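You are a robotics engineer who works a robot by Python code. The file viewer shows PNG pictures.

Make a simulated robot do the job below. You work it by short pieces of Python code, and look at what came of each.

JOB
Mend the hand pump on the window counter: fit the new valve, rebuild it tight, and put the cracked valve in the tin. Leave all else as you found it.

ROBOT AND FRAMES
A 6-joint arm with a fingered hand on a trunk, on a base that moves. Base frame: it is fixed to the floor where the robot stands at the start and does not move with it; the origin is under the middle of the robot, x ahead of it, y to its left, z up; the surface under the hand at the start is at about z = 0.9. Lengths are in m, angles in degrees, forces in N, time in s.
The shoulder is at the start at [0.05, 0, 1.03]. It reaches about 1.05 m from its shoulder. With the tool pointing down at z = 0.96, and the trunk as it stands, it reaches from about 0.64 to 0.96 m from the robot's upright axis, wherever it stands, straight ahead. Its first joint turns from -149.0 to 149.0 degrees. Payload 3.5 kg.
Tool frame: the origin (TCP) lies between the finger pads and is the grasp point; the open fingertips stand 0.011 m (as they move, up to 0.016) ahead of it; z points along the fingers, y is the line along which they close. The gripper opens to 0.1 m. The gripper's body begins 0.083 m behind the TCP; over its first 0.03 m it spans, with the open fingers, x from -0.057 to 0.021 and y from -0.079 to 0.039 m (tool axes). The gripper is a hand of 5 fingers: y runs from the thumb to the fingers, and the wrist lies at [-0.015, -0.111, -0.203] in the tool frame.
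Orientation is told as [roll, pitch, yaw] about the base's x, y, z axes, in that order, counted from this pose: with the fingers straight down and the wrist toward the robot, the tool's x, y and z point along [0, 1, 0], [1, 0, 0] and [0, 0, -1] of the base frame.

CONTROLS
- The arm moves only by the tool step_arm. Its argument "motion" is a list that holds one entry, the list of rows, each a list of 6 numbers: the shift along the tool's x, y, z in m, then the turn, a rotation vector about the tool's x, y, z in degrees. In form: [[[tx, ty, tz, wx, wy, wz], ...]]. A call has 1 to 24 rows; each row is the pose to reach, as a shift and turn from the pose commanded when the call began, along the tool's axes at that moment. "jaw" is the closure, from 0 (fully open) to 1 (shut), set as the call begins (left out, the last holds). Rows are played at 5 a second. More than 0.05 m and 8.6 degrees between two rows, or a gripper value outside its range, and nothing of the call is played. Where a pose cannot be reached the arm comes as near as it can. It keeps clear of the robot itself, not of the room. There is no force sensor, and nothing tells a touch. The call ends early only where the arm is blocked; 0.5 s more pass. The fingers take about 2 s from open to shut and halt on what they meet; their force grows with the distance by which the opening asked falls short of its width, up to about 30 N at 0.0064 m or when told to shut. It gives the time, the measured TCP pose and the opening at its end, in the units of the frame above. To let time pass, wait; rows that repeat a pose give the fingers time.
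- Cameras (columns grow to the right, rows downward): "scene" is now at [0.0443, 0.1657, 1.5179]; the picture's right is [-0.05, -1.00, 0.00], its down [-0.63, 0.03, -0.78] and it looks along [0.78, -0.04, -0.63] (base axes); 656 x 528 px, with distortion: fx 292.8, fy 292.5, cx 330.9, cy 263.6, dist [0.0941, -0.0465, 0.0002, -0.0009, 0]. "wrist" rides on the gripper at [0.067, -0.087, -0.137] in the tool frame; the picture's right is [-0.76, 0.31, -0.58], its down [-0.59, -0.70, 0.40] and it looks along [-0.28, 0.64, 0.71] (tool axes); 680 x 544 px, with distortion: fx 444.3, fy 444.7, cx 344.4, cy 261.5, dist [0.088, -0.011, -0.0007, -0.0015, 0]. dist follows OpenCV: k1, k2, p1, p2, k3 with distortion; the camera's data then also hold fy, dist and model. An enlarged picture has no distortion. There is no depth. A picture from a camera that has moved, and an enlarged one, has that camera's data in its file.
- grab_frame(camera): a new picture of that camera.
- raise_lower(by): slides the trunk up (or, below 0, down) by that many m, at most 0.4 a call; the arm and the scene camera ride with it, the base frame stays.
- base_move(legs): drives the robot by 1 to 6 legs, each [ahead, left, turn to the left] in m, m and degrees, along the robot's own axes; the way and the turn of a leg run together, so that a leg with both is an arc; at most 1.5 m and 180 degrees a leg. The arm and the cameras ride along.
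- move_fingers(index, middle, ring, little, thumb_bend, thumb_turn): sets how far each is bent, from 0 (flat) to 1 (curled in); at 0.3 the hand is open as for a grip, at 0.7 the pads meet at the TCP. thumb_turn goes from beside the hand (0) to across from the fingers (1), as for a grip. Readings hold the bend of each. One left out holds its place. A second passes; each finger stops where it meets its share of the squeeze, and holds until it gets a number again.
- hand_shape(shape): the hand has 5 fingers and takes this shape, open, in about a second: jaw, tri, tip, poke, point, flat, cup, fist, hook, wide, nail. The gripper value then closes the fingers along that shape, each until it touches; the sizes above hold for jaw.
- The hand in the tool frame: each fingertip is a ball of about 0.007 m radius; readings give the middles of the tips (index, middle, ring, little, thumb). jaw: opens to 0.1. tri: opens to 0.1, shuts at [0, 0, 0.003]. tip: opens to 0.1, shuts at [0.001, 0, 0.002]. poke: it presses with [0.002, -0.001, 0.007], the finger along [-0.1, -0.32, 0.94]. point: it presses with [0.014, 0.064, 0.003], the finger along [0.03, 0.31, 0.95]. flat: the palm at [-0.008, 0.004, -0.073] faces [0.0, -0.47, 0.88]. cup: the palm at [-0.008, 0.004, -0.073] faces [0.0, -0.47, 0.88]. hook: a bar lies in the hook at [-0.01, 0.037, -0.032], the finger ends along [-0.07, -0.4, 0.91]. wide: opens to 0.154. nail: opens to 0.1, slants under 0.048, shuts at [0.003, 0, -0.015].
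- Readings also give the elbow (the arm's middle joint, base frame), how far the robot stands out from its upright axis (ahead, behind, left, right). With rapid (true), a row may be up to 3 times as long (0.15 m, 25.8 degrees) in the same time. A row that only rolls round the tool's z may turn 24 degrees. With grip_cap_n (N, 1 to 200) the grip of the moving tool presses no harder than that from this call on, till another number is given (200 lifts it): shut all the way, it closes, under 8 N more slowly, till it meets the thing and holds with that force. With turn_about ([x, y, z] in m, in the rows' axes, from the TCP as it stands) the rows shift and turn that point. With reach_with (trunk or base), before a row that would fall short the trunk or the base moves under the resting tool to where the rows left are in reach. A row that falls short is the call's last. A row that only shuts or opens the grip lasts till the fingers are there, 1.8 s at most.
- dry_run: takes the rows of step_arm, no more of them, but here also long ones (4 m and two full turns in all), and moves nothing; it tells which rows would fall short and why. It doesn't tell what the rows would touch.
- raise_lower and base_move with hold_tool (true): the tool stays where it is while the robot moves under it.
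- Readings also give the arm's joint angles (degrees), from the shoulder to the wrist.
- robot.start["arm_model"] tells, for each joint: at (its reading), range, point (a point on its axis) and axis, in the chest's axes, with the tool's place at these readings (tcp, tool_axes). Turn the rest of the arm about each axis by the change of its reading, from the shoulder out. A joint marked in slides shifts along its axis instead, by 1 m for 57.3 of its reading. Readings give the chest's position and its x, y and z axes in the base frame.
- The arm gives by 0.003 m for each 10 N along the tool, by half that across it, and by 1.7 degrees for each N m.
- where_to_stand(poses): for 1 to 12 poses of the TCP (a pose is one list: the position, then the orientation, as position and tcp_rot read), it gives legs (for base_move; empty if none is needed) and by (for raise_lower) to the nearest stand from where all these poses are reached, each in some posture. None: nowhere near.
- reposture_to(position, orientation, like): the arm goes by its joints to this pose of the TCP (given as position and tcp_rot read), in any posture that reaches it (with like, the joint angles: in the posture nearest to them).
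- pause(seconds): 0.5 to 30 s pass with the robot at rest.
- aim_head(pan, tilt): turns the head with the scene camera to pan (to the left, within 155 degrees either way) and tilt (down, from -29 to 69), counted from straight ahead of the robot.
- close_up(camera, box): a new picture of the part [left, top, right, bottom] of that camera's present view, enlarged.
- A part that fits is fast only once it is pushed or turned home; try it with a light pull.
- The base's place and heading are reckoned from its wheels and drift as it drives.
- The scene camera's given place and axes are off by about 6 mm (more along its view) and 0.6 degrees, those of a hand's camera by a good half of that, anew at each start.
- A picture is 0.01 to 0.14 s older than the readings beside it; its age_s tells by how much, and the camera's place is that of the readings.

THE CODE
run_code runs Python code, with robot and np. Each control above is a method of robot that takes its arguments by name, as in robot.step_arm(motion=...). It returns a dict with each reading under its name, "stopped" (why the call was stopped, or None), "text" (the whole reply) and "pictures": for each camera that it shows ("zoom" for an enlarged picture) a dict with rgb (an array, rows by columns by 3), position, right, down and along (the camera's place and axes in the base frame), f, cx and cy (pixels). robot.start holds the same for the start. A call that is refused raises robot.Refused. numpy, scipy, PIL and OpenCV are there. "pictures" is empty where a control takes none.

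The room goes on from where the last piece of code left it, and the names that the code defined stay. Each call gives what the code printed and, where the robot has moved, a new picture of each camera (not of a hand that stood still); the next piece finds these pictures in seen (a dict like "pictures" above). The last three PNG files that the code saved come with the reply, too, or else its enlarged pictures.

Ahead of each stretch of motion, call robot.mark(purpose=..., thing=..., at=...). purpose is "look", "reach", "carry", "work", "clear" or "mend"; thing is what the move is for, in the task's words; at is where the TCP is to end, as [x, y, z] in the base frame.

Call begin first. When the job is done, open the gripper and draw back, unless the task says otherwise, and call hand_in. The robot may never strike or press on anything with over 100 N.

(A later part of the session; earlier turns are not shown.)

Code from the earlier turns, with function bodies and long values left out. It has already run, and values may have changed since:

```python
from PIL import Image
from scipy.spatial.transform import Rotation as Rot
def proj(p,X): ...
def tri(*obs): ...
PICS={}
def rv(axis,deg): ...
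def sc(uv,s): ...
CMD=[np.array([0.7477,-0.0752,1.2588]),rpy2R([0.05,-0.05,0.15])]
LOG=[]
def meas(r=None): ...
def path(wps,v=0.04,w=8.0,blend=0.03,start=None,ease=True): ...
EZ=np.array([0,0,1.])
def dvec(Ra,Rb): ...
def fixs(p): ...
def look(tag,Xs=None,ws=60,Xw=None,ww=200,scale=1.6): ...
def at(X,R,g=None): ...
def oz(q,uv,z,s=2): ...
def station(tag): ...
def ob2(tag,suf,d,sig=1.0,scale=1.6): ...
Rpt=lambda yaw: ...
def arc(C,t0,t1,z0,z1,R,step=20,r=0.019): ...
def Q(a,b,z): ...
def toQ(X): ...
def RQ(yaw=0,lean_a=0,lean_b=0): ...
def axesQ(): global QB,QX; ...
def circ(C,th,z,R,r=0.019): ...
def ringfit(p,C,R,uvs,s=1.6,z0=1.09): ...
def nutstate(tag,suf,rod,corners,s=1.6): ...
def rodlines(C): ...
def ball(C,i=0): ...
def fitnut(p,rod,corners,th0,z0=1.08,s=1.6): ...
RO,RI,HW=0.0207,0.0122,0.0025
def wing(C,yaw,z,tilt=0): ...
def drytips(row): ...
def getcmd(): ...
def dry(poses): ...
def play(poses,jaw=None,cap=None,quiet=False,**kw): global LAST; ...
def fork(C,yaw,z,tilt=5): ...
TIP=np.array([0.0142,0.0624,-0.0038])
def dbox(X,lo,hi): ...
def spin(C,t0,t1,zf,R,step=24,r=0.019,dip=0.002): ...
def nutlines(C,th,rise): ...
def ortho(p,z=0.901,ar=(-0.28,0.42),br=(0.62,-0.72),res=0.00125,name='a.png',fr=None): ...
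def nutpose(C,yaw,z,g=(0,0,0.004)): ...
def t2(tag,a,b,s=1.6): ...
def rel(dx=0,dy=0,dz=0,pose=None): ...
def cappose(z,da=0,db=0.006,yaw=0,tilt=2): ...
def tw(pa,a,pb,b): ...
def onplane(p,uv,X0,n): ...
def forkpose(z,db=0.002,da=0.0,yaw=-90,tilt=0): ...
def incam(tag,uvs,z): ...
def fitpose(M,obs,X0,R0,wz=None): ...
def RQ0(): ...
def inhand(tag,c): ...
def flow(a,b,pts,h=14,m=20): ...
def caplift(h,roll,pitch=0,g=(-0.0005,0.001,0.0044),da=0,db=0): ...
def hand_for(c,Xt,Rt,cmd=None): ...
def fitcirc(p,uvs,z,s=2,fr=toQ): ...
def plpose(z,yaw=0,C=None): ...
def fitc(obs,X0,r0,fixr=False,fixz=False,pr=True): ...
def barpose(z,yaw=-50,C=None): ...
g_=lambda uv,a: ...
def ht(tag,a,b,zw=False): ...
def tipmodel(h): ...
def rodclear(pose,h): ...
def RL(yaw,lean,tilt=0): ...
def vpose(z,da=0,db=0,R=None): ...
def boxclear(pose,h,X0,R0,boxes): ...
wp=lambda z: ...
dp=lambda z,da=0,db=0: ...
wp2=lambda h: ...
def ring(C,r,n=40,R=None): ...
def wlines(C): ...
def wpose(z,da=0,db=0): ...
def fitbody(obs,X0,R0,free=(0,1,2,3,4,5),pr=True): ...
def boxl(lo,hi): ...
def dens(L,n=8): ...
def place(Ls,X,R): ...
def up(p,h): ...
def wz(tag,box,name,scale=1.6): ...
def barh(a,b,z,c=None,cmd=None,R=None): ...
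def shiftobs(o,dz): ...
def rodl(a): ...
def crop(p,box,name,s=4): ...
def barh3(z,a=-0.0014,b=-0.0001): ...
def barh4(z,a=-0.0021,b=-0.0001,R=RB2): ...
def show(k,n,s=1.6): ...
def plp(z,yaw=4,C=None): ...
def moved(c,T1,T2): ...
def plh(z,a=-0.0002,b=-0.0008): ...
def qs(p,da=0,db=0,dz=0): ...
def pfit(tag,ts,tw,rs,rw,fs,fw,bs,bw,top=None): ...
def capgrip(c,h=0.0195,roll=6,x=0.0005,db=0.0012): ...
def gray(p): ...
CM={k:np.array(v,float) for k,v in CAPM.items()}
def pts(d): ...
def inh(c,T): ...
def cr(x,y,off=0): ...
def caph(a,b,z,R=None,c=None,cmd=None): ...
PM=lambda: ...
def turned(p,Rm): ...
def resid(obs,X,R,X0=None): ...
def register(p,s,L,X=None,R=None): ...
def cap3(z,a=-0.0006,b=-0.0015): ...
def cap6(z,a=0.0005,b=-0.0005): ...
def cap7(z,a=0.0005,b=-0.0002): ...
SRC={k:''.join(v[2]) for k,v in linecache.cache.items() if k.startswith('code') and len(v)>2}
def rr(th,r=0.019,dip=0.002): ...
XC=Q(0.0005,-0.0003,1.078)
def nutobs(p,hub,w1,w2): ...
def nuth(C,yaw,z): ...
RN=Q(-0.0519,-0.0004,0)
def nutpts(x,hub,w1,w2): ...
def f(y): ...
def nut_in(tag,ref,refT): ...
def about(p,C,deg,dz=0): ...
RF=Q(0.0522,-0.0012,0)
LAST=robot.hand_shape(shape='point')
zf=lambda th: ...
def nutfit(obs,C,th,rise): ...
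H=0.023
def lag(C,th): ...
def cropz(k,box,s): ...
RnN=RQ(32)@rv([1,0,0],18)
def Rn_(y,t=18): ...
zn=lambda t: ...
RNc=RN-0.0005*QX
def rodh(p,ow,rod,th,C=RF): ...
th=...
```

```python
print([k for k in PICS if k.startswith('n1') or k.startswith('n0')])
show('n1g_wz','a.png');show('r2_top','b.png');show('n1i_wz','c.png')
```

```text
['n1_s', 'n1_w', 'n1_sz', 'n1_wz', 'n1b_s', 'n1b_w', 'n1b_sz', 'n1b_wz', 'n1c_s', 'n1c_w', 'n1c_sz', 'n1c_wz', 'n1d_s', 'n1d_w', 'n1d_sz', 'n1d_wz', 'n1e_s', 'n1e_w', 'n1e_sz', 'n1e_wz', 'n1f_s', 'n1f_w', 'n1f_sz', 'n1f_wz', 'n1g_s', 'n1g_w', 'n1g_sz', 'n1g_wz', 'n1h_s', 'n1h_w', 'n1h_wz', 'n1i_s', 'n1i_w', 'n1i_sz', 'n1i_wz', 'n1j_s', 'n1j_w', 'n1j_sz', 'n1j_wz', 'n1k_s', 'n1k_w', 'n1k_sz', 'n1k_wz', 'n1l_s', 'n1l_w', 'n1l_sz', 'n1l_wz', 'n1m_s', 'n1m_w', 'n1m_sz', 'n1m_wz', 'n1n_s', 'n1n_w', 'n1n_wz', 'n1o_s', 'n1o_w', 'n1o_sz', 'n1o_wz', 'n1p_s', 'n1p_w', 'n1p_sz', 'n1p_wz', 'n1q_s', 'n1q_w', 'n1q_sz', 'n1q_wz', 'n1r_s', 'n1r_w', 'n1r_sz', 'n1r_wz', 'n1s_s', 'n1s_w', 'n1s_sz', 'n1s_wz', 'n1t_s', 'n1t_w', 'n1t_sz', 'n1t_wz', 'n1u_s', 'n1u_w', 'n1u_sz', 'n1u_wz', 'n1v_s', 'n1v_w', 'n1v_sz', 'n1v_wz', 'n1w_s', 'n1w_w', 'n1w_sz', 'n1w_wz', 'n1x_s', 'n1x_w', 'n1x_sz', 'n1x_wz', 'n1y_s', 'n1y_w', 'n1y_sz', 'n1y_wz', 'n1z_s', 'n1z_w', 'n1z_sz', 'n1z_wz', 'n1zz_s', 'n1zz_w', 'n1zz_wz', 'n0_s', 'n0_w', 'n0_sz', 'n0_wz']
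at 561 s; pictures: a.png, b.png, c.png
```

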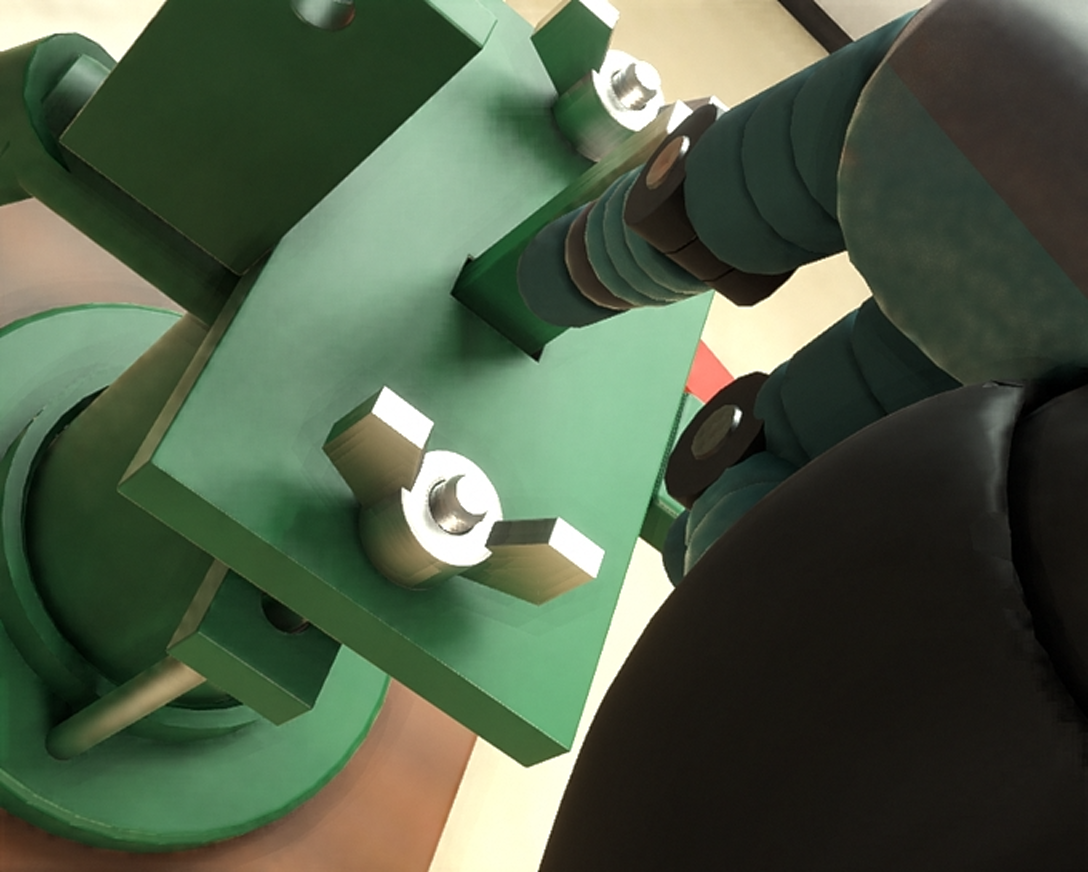

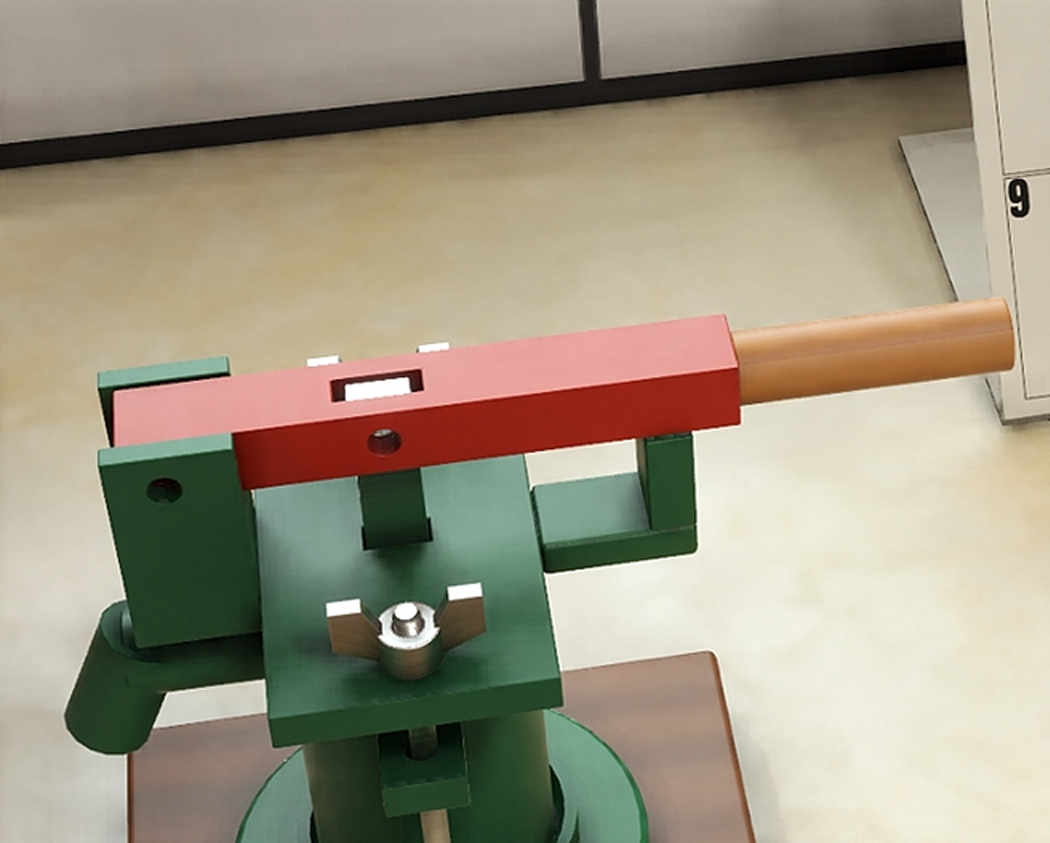

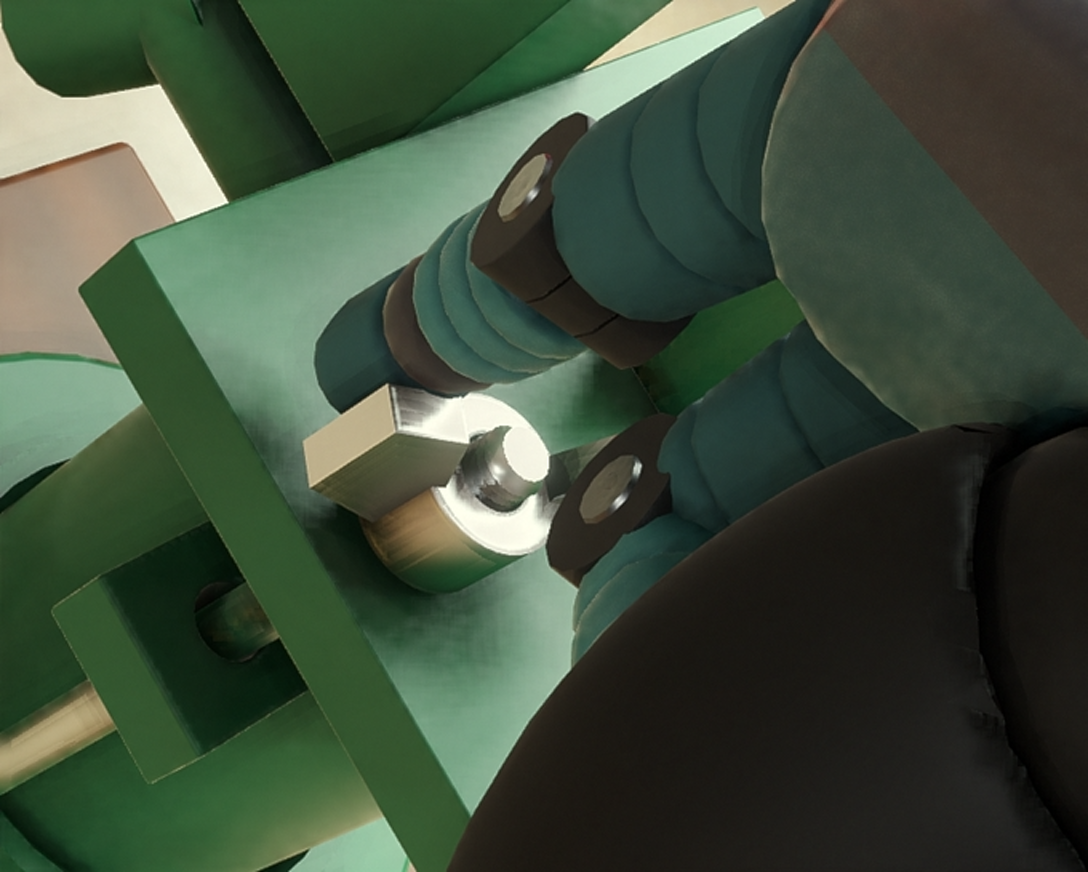

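```python
p=PICS['n1g_wz']
o=[('p',(RO,-HW,H),(385,387)),('p',(RI,-HW,H),(434,423)),('p',(RI,HW,H),(423,449)),('p',(RO,HW,H),(371,412)),('p',(-RI,-HW,H),(560,517)),('p',(-RO,-HW,H),(605,552)),('p',(-RO,HW,H),(596,578)),('p',(-RI,HW,H),(549,543))]
rodh(p,o,(468,494),90,RN)
rodh(PICS['n1i_wz'],[('p',(RO,-HW,H),(388,385)),('p',(RI,-HW,H),(463,398)),('p',(RI,HW,H),(469,444)),('p',(RO,HW,H),(397,432))],(526,454),150,RN)
# cap under rod top: fit the cap by its corners, then the rod top on the near-hole axis (both pictures)
def caph(p,obs,rod,X0):
    X,R=fitbody([(p,1.6,obs)],X0,RQ0(),(0,1,2,5))[:2]
    for da in (-0.001,0,0.001):
        hs=np.linspace(0.01,0.03,401);uv=proj(p,X+R@np.array([-0.052+da,0,0])+hs[:,None]*EZ);d=np.linalg.norm(uv-np.array(sc(rod,1.6)),axis=1);i=d.argmin();print('  da',da,'rod top over cap',round(1000*hs[i],2),d[i].round(1))
caph(p,[('p',CM['NL'],(152,460)),('p',CM['NLb'],(118,490)),('p',CM['NR'],(571,749)),('p',CM['NRb'],(528,767)),('p',CM['FR'],(716,282)),('p',CM['sNL'],(451,292)),('p',CM['sNR'],(538,362))][:4]+[('p',CM['sNL'],(451,292)),('p',CM['sNR'],(538,362))],(468,494),XC)
p=PICS['t13_wz']
caph(p,[('p',CM['NL'],(115,114)),('p',CM['NLb'],(77,170)),('p',CM['sNL'],(791,268))],(514,441),XC)
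```

```text
Q [-0.0598  0.0049  1.0794] P [-0.0377 -0.0112  1.0794] rot about a,b,z (Q) [ 0.   0.  87.5] res mm max/rms 0.38 0.2
rod top below wing top mm 5.6 res px 2.4
Q [-0.0615  0.0047  1.0812] P [-0.0393 -0.0116  1.0812] rot about a,b,z (Q) [  0.     0.   148.01] res mm max/rms 0.22 0.12
rod top below wing top mm 4.95 res px 3.1
Q [-0.0079  0.0025  1.0784] P [ 0.0141 -0.0064  1.0784] rot about a,b,z (Q) [ 0.    0.   -2.21] res mm max/rms 0.37 0.16
  da -0.001 rod top over cap 19.25 6.2
  da 0 rod top over cap 18.3 4.0
  da 0.001 rod top over cap 17.3 1.9
Q [-0.0003 -0.001   1.0785] P [ 0.0221 -0.0088  1.0785] rot about a,b,z (Q) [ 0.    0.   -1.12] res mm max/rms 0.1 0.05
  da -0.001 rod top over cap 18.8 0.2
  da 0 rod top over cap 17.25 1.7
  da 0.001 rod top over cap 15.75 3.5
at 561 s; pictures: none, as the robot has not moved
```

```python
def cropk(k,box,s,name=None):
    im=Image.fromarray(PICS[k]['rgb'].astype(np.uint8)).crop(box);im=im.resize((int(im.width*s),int(im.height*s)),Image.BICUBIC)
    if name: im.save(name)
    return im
a=cropk('f8_w',(70,80,190,310),4);b=cropk('t7_w',(0,35,120,265),4)
o=Image.new('RGB',(960,920));o.paste(a,(0,0));o.paste(b,(480,0));o.save('a.png')
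show('f8_sz','b.png');show('t11_near','c.png')
```

```text
at 561 s; pictures: a.png, b.png, c.png
```

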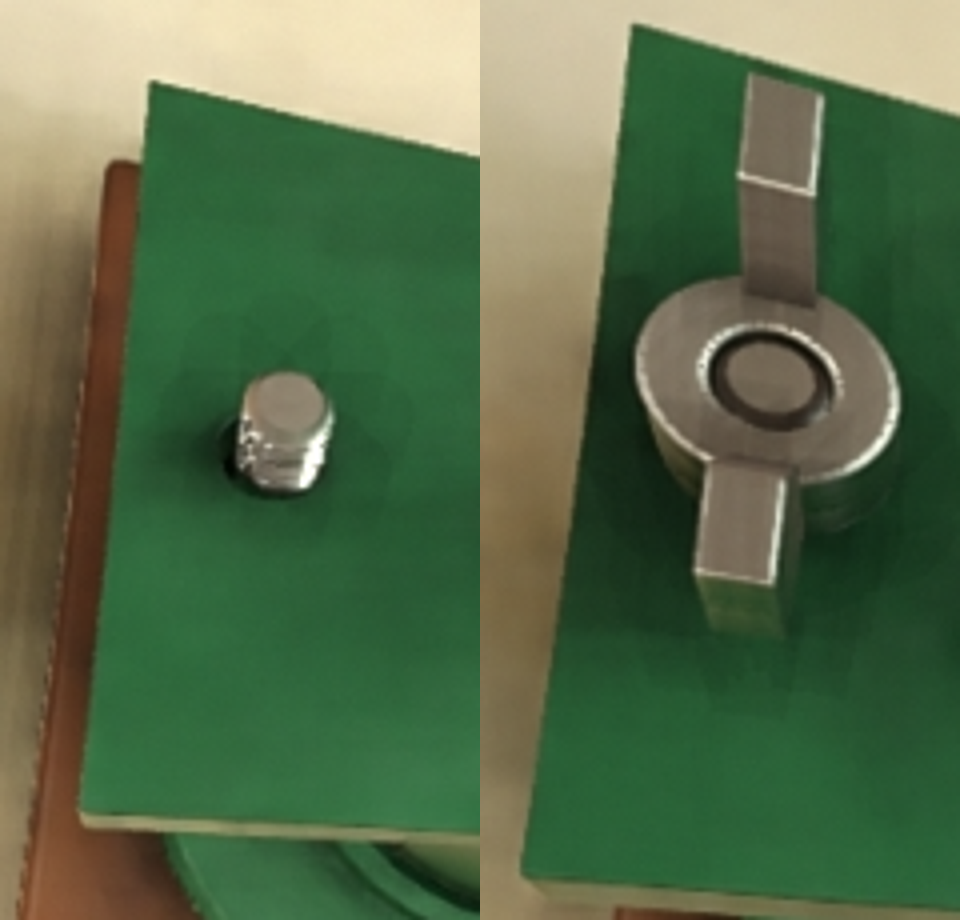

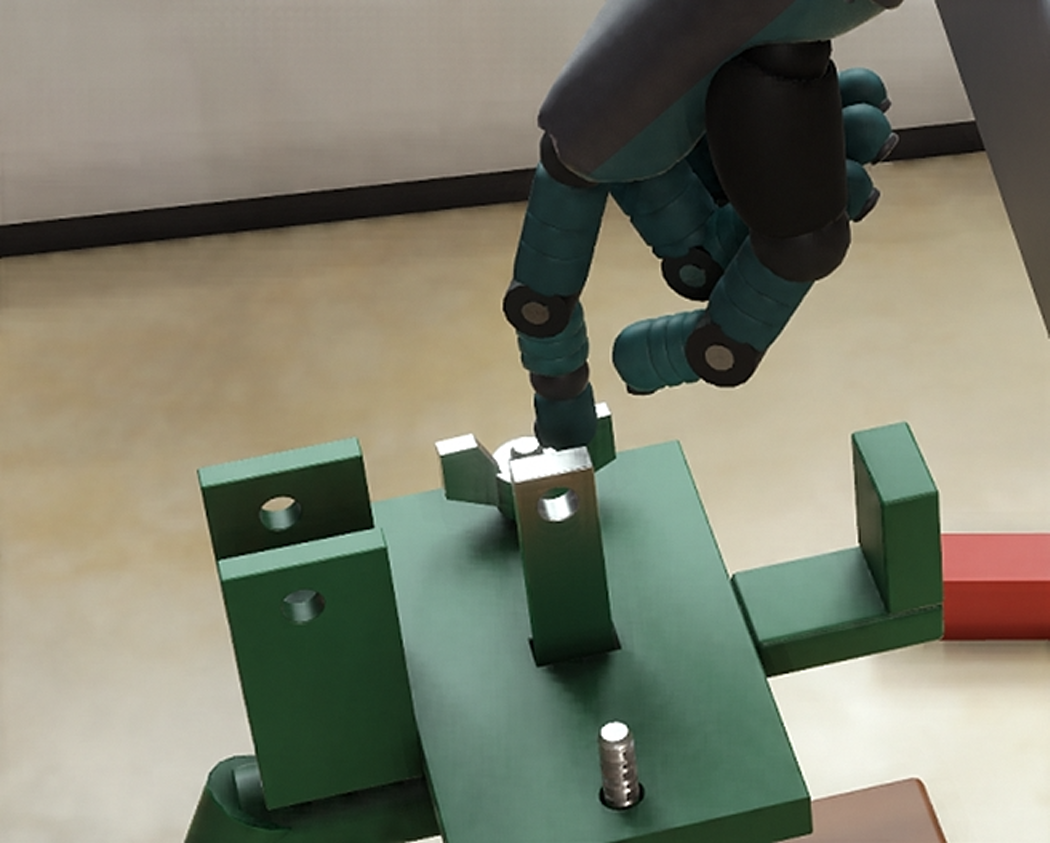

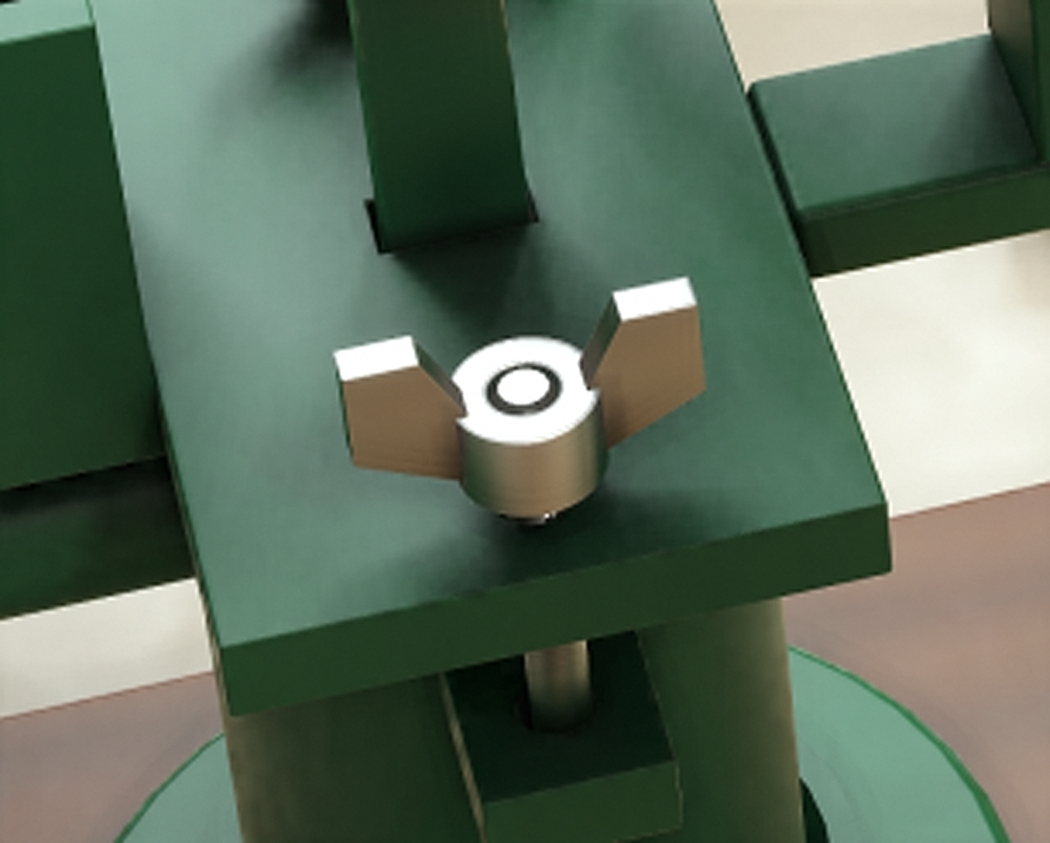

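```python
def cv_(u,v,x0,y0,s=4): return (x0+(u+.5)/s-.5,y0+(v+.5)/s-.5)
for nm,w,s,rw,rs,cw,cs in (('then',PICS['f8_w'],PICS['f8_sz'],cv_(288,404,70,80),(615,732),cv_(79,810,70,80),(810,795)),
                       ('now',PICS['t7_w'],PICS['t9_near'],cv_(772-480,378,0,35),(526,385),cv_(520-480,874,0,35),None)):
    if cs is None: s=PICS['u9_sz'];rs=(528,411);cs=(903,529)
    A,e=tri((w,*rw),(s,*sc(rs,1.6)));B,e2=tri((w,*cw),(s,*sc(cs,1.6)));print(nm,toQ(A).round(4),toQ(B).round(4),'rod over cap',(1000*(A[2]-B[2])).round(2),e,e2)
```

```text
then [-0.0525  0.      1.0969] [-0.0671 -0.0393  1.0788] rod over cap 18.12 [0.0002, 0.0002] [0.0004, 0.0004]
now [-0.0518 -0.      1.0965] [-0.0668 -0.0403  1.0784] rod over cap 18.06 [0.0003, 0.0003] [0.0006, 0.0006]
at 561 s; pictures: none, as the robot has not moved
```

```python
for k in ['n1g_w','n1h_w','n1i_w','f1_w','f2_w','f3_w']:
    p=PICS[k];print(k,toQ(p['cmd'][0]).round(4),Rot.from_matrix(RQ(0).T@p['cmd'][1]).as_rotvec(degrees=True).round(0),np.array(p['tips']).round(4).tolist())
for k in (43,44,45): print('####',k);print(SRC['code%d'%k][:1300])
seenb=set()
for c,R,r in LOG:
    if 'bend' in r:
        key=(round(r['bend'][0],2),round(r['bend'][2],2))
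        if key not in seenb and r.get('shape') in('jaw','tri',None,'fingers','own','free'):
            seenb.add(key);print(r.get('shape'),r['bend'],r['fingertips'][0],r['fingertips'][2])
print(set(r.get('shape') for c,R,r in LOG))
```

```text
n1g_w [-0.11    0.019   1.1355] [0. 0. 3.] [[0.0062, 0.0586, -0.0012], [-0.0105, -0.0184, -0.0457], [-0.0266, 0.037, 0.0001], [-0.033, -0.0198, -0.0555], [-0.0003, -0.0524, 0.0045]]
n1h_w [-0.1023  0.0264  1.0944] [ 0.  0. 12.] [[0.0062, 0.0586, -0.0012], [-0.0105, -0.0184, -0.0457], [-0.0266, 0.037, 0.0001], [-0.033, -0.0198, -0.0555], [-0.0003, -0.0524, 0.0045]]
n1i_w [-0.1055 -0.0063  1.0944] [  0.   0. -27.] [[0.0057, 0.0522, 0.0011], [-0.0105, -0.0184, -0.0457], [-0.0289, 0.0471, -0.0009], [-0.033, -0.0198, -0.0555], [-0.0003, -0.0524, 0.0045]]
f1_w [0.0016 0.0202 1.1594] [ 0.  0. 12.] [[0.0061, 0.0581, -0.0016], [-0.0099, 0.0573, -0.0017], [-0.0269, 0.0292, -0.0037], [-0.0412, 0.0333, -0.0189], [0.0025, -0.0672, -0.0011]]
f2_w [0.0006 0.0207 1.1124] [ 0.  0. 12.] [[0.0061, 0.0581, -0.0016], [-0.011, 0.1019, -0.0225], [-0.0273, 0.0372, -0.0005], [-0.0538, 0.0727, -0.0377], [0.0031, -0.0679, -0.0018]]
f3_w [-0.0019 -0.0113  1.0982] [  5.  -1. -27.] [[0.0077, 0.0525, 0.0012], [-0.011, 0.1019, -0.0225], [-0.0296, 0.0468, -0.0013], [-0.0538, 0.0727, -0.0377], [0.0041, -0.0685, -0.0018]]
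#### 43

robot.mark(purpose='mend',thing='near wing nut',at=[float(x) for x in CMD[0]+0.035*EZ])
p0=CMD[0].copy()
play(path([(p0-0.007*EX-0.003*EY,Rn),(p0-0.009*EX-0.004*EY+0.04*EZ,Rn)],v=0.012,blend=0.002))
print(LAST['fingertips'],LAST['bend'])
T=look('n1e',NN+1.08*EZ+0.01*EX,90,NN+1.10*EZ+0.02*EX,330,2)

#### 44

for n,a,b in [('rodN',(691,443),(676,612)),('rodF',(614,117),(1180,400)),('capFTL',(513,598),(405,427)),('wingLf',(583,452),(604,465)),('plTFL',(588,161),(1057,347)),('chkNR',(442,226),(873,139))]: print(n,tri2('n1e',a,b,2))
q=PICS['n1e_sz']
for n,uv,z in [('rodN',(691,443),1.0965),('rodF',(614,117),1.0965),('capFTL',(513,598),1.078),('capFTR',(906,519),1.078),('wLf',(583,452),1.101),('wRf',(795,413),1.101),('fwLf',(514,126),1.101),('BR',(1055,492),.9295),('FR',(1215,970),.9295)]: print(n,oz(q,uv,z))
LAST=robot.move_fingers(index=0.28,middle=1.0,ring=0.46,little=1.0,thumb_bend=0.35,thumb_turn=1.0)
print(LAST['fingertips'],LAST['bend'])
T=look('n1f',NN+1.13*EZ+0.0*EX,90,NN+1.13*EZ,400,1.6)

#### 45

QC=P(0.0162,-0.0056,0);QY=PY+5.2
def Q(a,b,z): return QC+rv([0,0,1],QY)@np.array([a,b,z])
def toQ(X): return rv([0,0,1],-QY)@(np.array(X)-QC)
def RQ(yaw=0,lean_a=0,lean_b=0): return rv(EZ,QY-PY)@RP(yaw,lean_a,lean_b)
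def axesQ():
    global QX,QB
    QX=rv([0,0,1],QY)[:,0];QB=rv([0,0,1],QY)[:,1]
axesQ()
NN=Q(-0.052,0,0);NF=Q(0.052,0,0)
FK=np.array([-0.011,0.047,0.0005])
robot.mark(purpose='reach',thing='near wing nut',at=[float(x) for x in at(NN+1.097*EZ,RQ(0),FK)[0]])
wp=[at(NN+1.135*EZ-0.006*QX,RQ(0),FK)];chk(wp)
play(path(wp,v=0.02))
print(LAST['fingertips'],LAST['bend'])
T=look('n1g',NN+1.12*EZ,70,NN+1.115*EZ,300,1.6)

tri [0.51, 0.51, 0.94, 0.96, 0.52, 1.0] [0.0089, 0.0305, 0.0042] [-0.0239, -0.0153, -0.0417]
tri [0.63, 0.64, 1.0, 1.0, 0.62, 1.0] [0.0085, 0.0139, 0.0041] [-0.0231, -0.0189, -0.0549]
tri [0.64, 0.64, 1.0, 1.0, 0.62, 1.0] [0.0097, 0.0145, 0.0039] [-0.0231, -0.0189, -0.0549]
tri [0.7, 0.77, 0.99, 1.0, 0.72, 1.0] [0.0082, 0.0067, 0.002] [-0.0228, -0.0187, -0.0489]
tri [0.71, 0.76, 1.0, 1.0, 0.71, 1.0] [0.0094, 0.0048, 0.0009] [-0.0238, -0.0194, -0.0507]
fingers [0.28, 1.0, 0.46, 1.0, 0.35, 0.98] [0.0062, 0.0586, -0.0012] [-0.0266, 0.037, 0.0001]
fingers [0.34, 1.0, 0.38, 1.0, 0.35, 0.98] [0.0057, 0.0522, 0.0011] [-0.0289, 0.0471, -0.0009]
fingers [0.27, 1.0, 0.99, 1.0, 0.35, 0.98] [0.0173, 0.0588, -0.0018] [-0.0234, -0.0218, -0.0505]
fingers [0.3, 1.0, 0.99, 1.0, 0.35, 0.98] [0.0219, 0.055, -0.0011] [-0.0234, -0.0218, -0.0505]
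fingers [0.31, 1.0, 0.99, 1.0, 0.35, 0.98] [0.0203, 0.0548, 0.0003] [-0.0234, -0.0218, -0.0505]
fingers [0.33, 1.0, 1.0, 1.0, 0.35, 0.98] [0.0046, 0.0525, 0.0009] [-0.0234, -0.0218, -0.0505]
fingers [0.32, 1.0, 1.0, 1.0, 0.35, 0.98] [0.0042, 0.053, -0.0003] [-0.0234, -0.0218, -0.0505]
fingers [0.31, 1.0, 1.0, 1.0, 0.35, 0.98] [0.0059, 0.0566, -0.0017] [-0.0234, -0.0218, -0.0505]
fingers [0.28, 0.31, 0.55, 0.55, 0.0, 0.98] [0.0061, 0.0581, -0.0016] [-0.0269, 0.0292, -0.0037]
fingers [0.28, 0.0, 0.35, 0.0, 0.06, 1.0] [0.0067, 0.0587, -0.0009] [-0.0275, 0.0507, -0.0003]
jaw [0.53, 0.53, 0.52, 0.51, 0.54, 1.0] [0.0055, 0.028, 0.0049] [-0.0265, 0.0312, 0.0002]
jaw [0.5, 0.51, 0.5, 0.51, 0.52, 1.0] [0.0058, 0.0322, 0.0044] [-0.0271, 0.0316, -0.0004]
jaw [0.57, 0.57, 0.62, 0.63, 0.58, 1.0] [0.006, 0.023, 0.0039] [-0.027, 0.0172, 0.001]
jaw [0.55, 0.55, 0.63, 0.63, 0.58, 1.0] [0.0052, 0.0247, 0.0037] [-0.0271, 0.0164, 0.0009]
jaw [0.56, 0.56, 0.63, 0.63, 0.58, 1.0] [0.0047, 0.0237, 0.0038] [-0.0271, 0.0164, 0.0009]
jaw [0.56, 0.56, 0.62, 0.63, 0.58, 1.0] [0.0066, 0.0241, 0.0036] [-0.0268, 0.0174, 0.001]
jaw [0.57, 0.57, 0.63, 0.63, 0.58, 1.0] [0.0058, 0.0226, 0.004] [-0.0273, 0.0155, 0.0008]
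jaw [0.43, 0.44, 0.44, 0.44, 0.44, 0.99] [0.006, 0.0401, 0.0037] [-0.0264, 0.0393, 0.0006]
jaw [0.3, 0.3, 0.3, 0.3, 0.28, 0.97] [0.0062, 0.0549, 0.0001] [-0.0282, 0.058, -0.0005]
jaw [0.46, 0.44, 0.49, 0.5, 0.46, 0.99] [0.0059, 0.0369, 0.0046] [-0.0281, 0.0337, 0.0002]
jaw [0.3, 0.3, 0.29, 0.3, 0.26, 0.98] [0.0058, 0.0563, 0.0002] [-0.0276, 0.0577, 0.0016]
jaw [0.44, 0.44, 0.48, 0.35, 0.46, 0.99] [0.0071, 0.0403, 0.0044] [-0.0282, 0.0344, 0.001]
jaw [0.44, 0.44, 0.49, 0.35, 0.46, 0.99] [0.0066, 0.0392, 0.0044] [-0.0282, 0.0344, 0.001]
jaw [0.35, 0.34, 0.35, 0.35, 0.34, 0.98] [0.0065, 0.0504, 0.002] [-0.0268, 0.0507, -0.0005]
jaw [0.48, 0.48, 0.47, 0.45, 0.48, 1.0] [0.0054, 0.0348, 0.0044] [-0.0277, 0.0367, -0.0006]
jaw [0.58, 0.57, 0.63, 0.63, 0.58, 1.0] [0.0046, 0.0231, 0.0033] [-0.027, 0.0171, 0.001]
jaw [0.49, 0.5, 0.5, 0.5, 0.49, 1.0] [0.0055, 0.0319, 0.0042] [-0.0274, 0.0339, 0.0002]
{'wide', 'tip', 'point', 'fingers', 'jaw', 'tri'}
at 561 s; pictures: none, as the robot has not moved
```

```python
FK2=np.array([-0.0106,0.047,0.0018])
def fork2(C,yaw,z,tilt=10): return at(C+z*EZ,RQ(yaw)@rv([1,0,0],tilt),FK2)
RNf=Q(-0.0528,0.0,0)
robot.mark(purpose='reach',thing='near wing nut',at=[float(x) for x in fork2(RNf,52,1.091)[0]])
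hov=fork2(RNf,52,1.128)
ps=path([circ(RNc,178,1.094,RnN,0.018),circ(RNc,180,1.112,RnN,0.018),hov],v=0.014,w=6,blend=[0.004,0.01])
print(len(ps),dry(ps))
play(ps,cap=30)
LAST=robot.move_fingers(index=0.435,ring=0.325,middle=1.0,little=1.0,thumb_bend=0.35,thumb_turn=1.0)
print(LAST['clock'],LAST['bend'],LAST['fingertips'])
T=look('t16',Xs=RN+1.11*EZ,ws=50,Xw=RN+1.11*EZ,ww=260)
```

```text
7 every row is in reach
t 562.9 pump [-0.0622 -0.0486  1.1374] rpy [0.0, 9.9, 67.0] err mm(pump axes) [ 0.   0.9 -0.5] rot err [ 0.1 -0.   0.1] gap 0.0 stopped None
564.2 [0.43, 1.0, 0.74, 1.0, 0.34, 0.99] [[0.006, 0.0417, 0.0036], [-0.0099, -0.019, -0.0453], [-0.0258, 0.007, -0.0108], [-0.0339, -0.0189, -0.0545], [0.0004, -0.0502, 0.0025]]
est-cmd mm [ 0.6  0.9 -0.3] deg [ 0.08 -0.05  0.17] scene cam [0.0731 0.2774 1.6872]
at 564 s; pictures: scene, wrist, a.png, b.png
```

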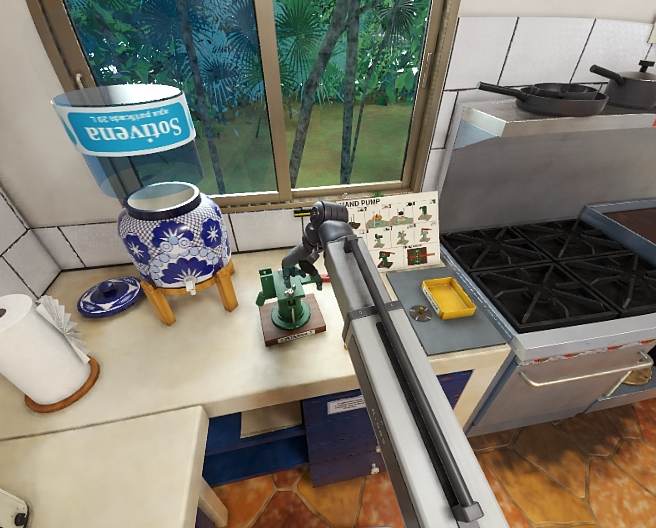

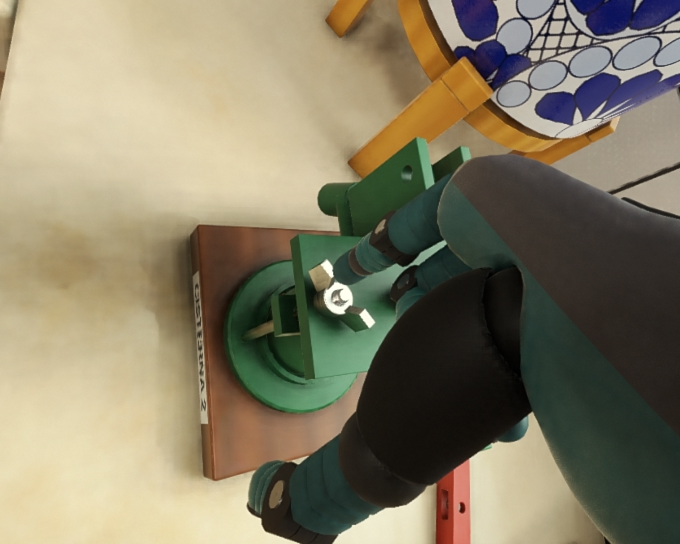

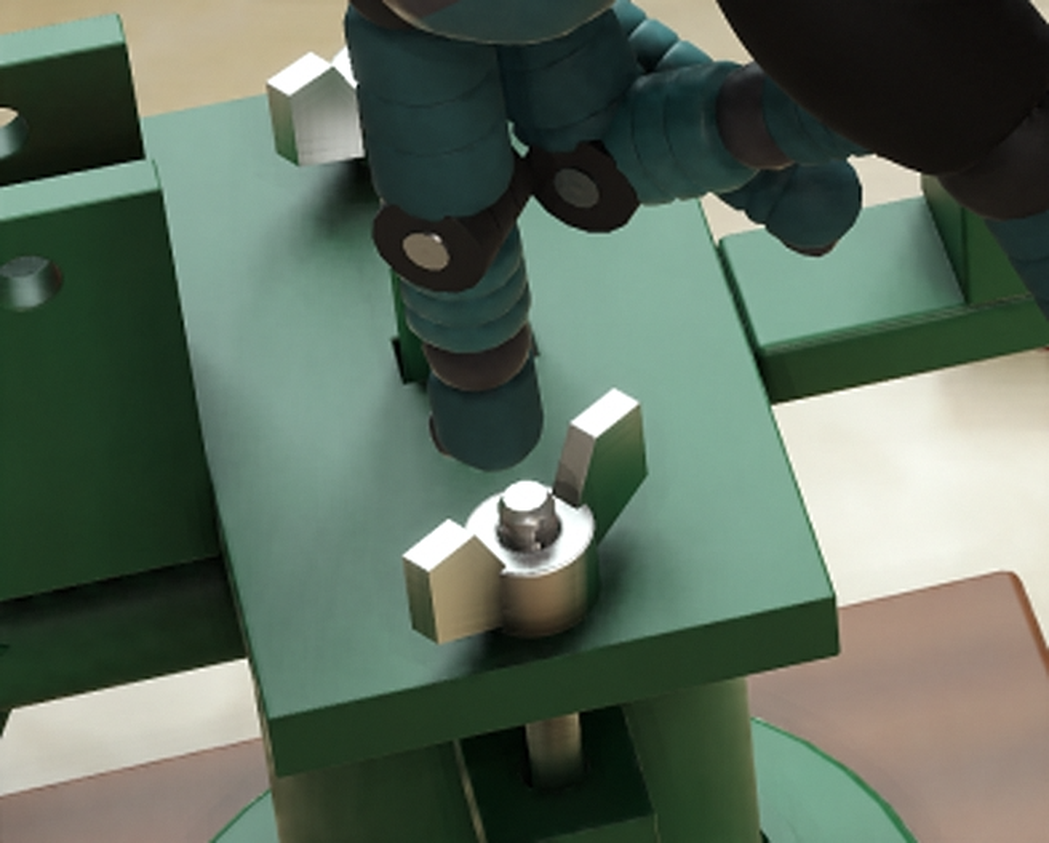

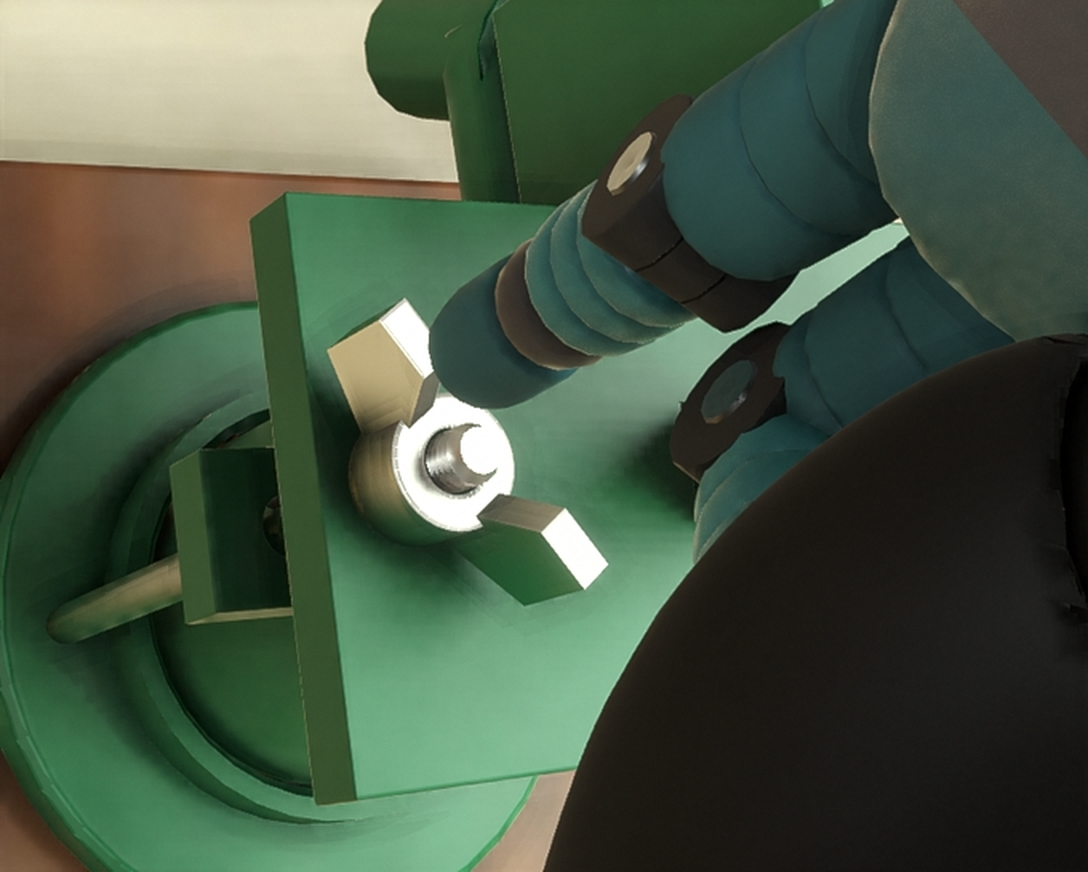

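```python
rodh(PICS['t16_wz'],[('p',(RO,HW,H),(381,319)),('p',(RO,-HW,H),(404,298)),('p',(-RI,HW,H),(542,531)),('p',(-RI,-HW,H),(565,508)),('p',(-RO,-HW,H),(608,566)),('p',(-RO,HW,H),(584,590))],(480,449),128,RN)
r=play(path([fork2(RNf,53,1.112)],v=0.003,ease=False))
print(r['bend'],r['fingertips'])
T=look('t17',Xs=RN+1.11*EZ,ws=50,Xw=RN+1.11*EZ,ww=260)
for i in (0,2): d=toQ(T[0]+T[1]@np.array(r['fingertips'][i]))-toQ(RNf);print(i,d,np.hypot(*d[:2]),np.degrees(np.arctan2(d[1],d[0])))
```

```text
Q [-0.0534  0.0008  1.0782] P [-0.0308 -0.0144  1.0782] rot about a,b,z (Q) [  0.     0.   124.04] res mm max/rms 0.43 0.19
rod top below wing top mm 3.45 res px 0.3
t 565.9 pump [-0.0627 -0.0499  1.1216] rpy [-0.1, 10.1, 67.9] err mm(pump axes) [-1.   0.2 -0.3] rot err [-0.1 -0.1  0.1] gap 0.0778 stopped None
[0.43, 1.0, 0.36, 1.0, 0.34, 0.99] [[0.006, 0.0417, 0.0036], [-0.0099, -0.019, -0.0453], [-0.0271, 0.0491, 0.0007], [-0.0339, -0.0189, -0.0545], [0.0004, -0.0502, 0.0025]]
est-cmd mm [ 0.6 -0.1  0.1] deg [-0.08 -0.04  0.11] scene cam [0.0731 0.2774 1.6872]
0 [-0.0161  0.0055  1.1112] 0.017006385095346892 161.2582606890175
2 [ 0.015  -0.0082  1.1128] 0.017120338744602063 -28.50251771795464
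at 566 s; pictures: scene, wrist, a.png, b.png
```

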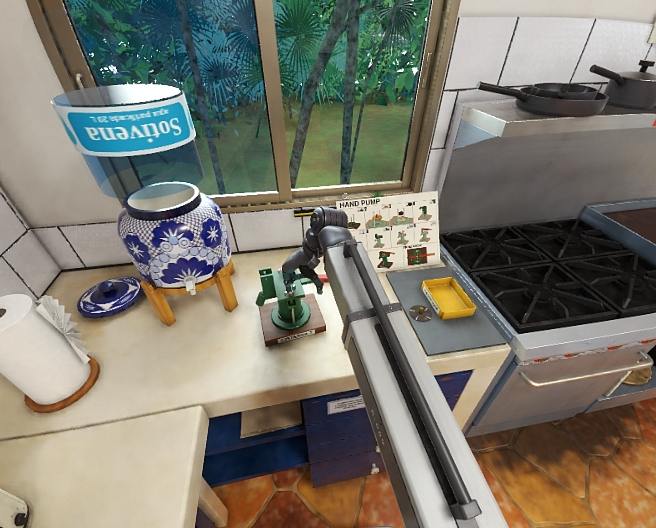

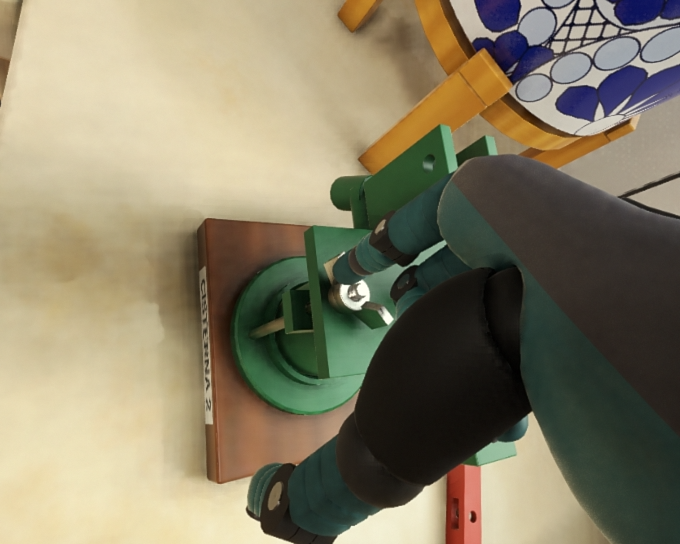

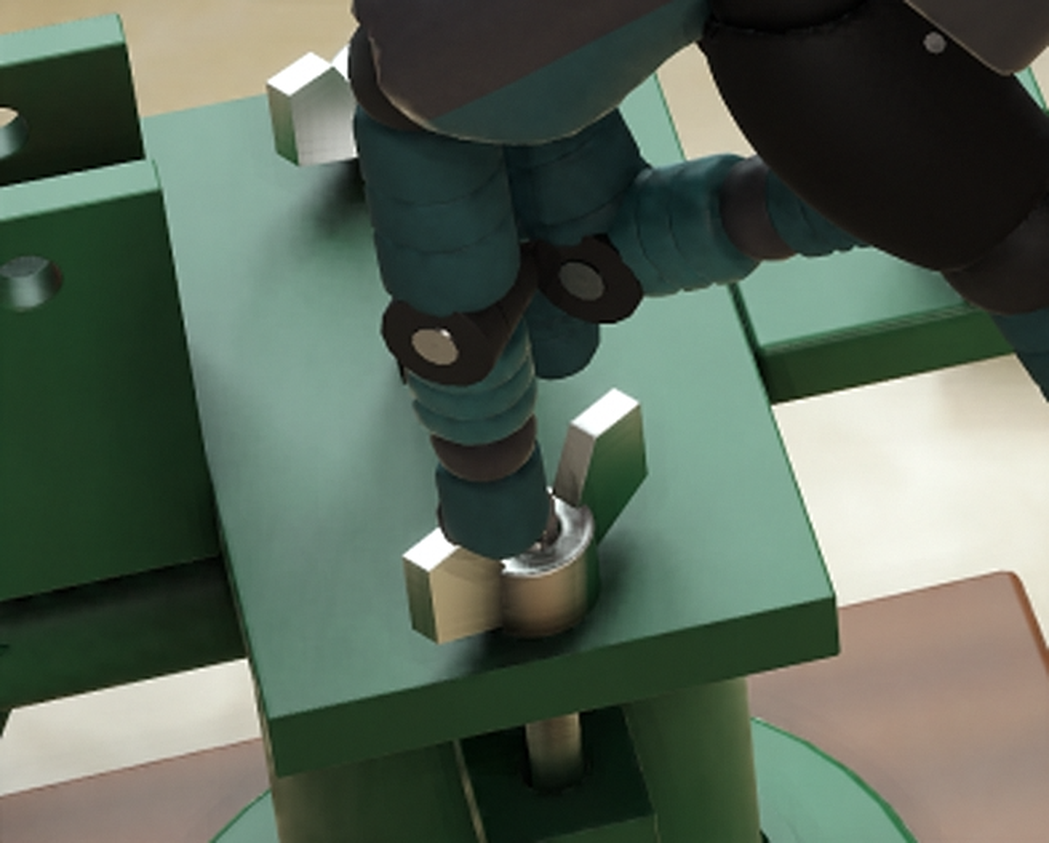

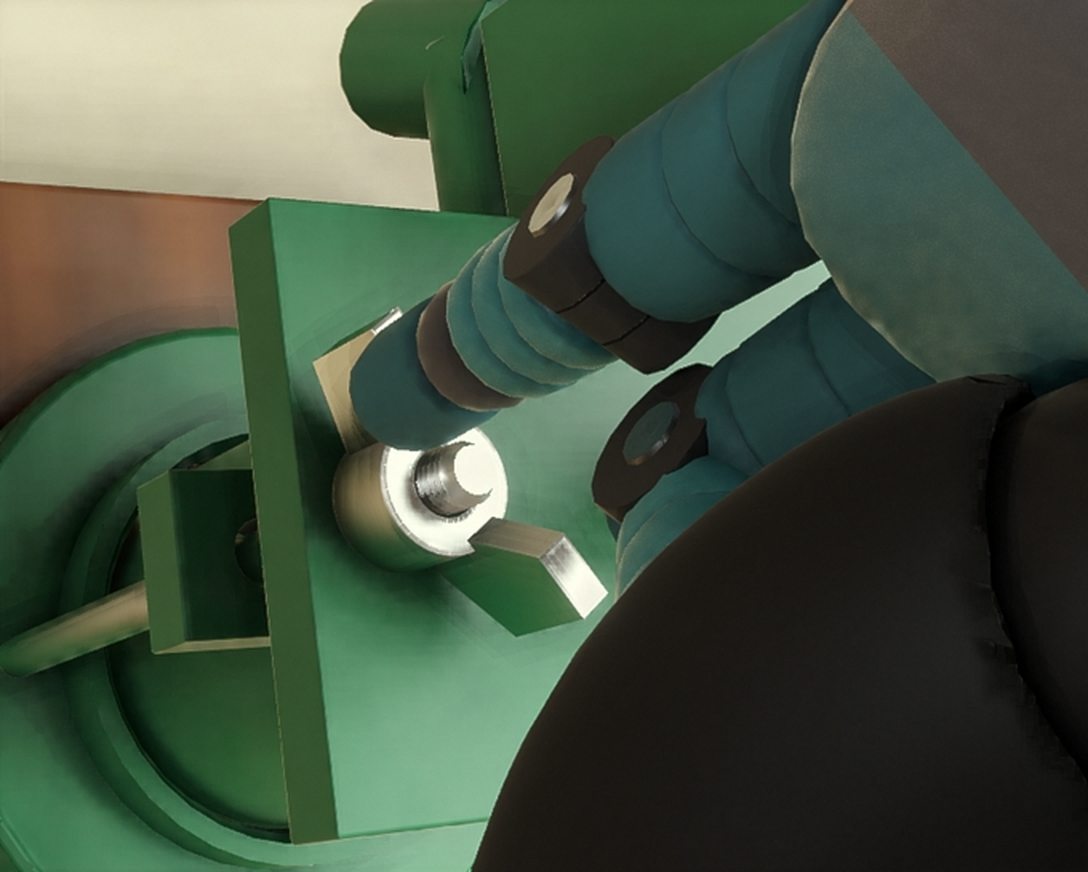

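```python
FK2=np.array([-0.0106,0.046,0.002])
RNf=Q(-0.0530,0.0003,0)
def prongs(C,T=None):
    m=T or meas();r=LAST
    s=''
    for i in (0,2):
        d=toQ(m[0]+m[1]@np.array(r['fingertips'][i]))-toQ(C);s+=' | r %.4f th %.0f z %.4f tip %s'%(np.hypot(*d[:2]),np.degrees(np.arctan2(d[1],d[0])),d[2],np.round(r['fingertips'][i],4))
    print(s,'yaw err %.2f'%dvec(m[1],CMD[1])[2],'arm',(1000*CMD[1].T@(m[0]-CMD[0])).round(1))
ps=path([fork2(RNf,58,1.107),fork2(RNf,58,1.0915)],v=0.006,w=3,blend=0.003)
play(ps,quiet=True);prongs(RNf)
robot.mark(purpose='work',thing='near wing nut',at=[float(x) for x in fork2(RNf,25,1.0915)[0]])
play([fork2(RNf,y,1.0915) for y in (53,48,43,38)],quiet=True);prongs(RNf)
T=look('t18',Xs=RN+1.10*EZ,ws=50,Xw=RN+1.10*EZ,ww=240)
```

```text
| r 0.0190 th 161 z 1.0897 tip [0.006  0.0417 0.0036] | r 0.0178 th -1 z 1.0910 tip [-0.0278  0.0548  0.0001] yaw err 0.00 arm [2.  0.5 0.8]
 | r 0.0196 th 153 z 1.0914 tip [0.0064 0.0391 0.0033] | r 0.0194 th -23 z 1.0915 tip [-0.0283  0.0566  0.    ] yaw err -0.27 arm [ 1.  -1.2  0.2]
est-cmd mm [-1.2 -0.6  1.1] deg [-0.02  0.12 -0.22] scene cam [0.0724 0.277  1.6873]
at 569 s; pictures: scene, wrist, a.png, b.png
```

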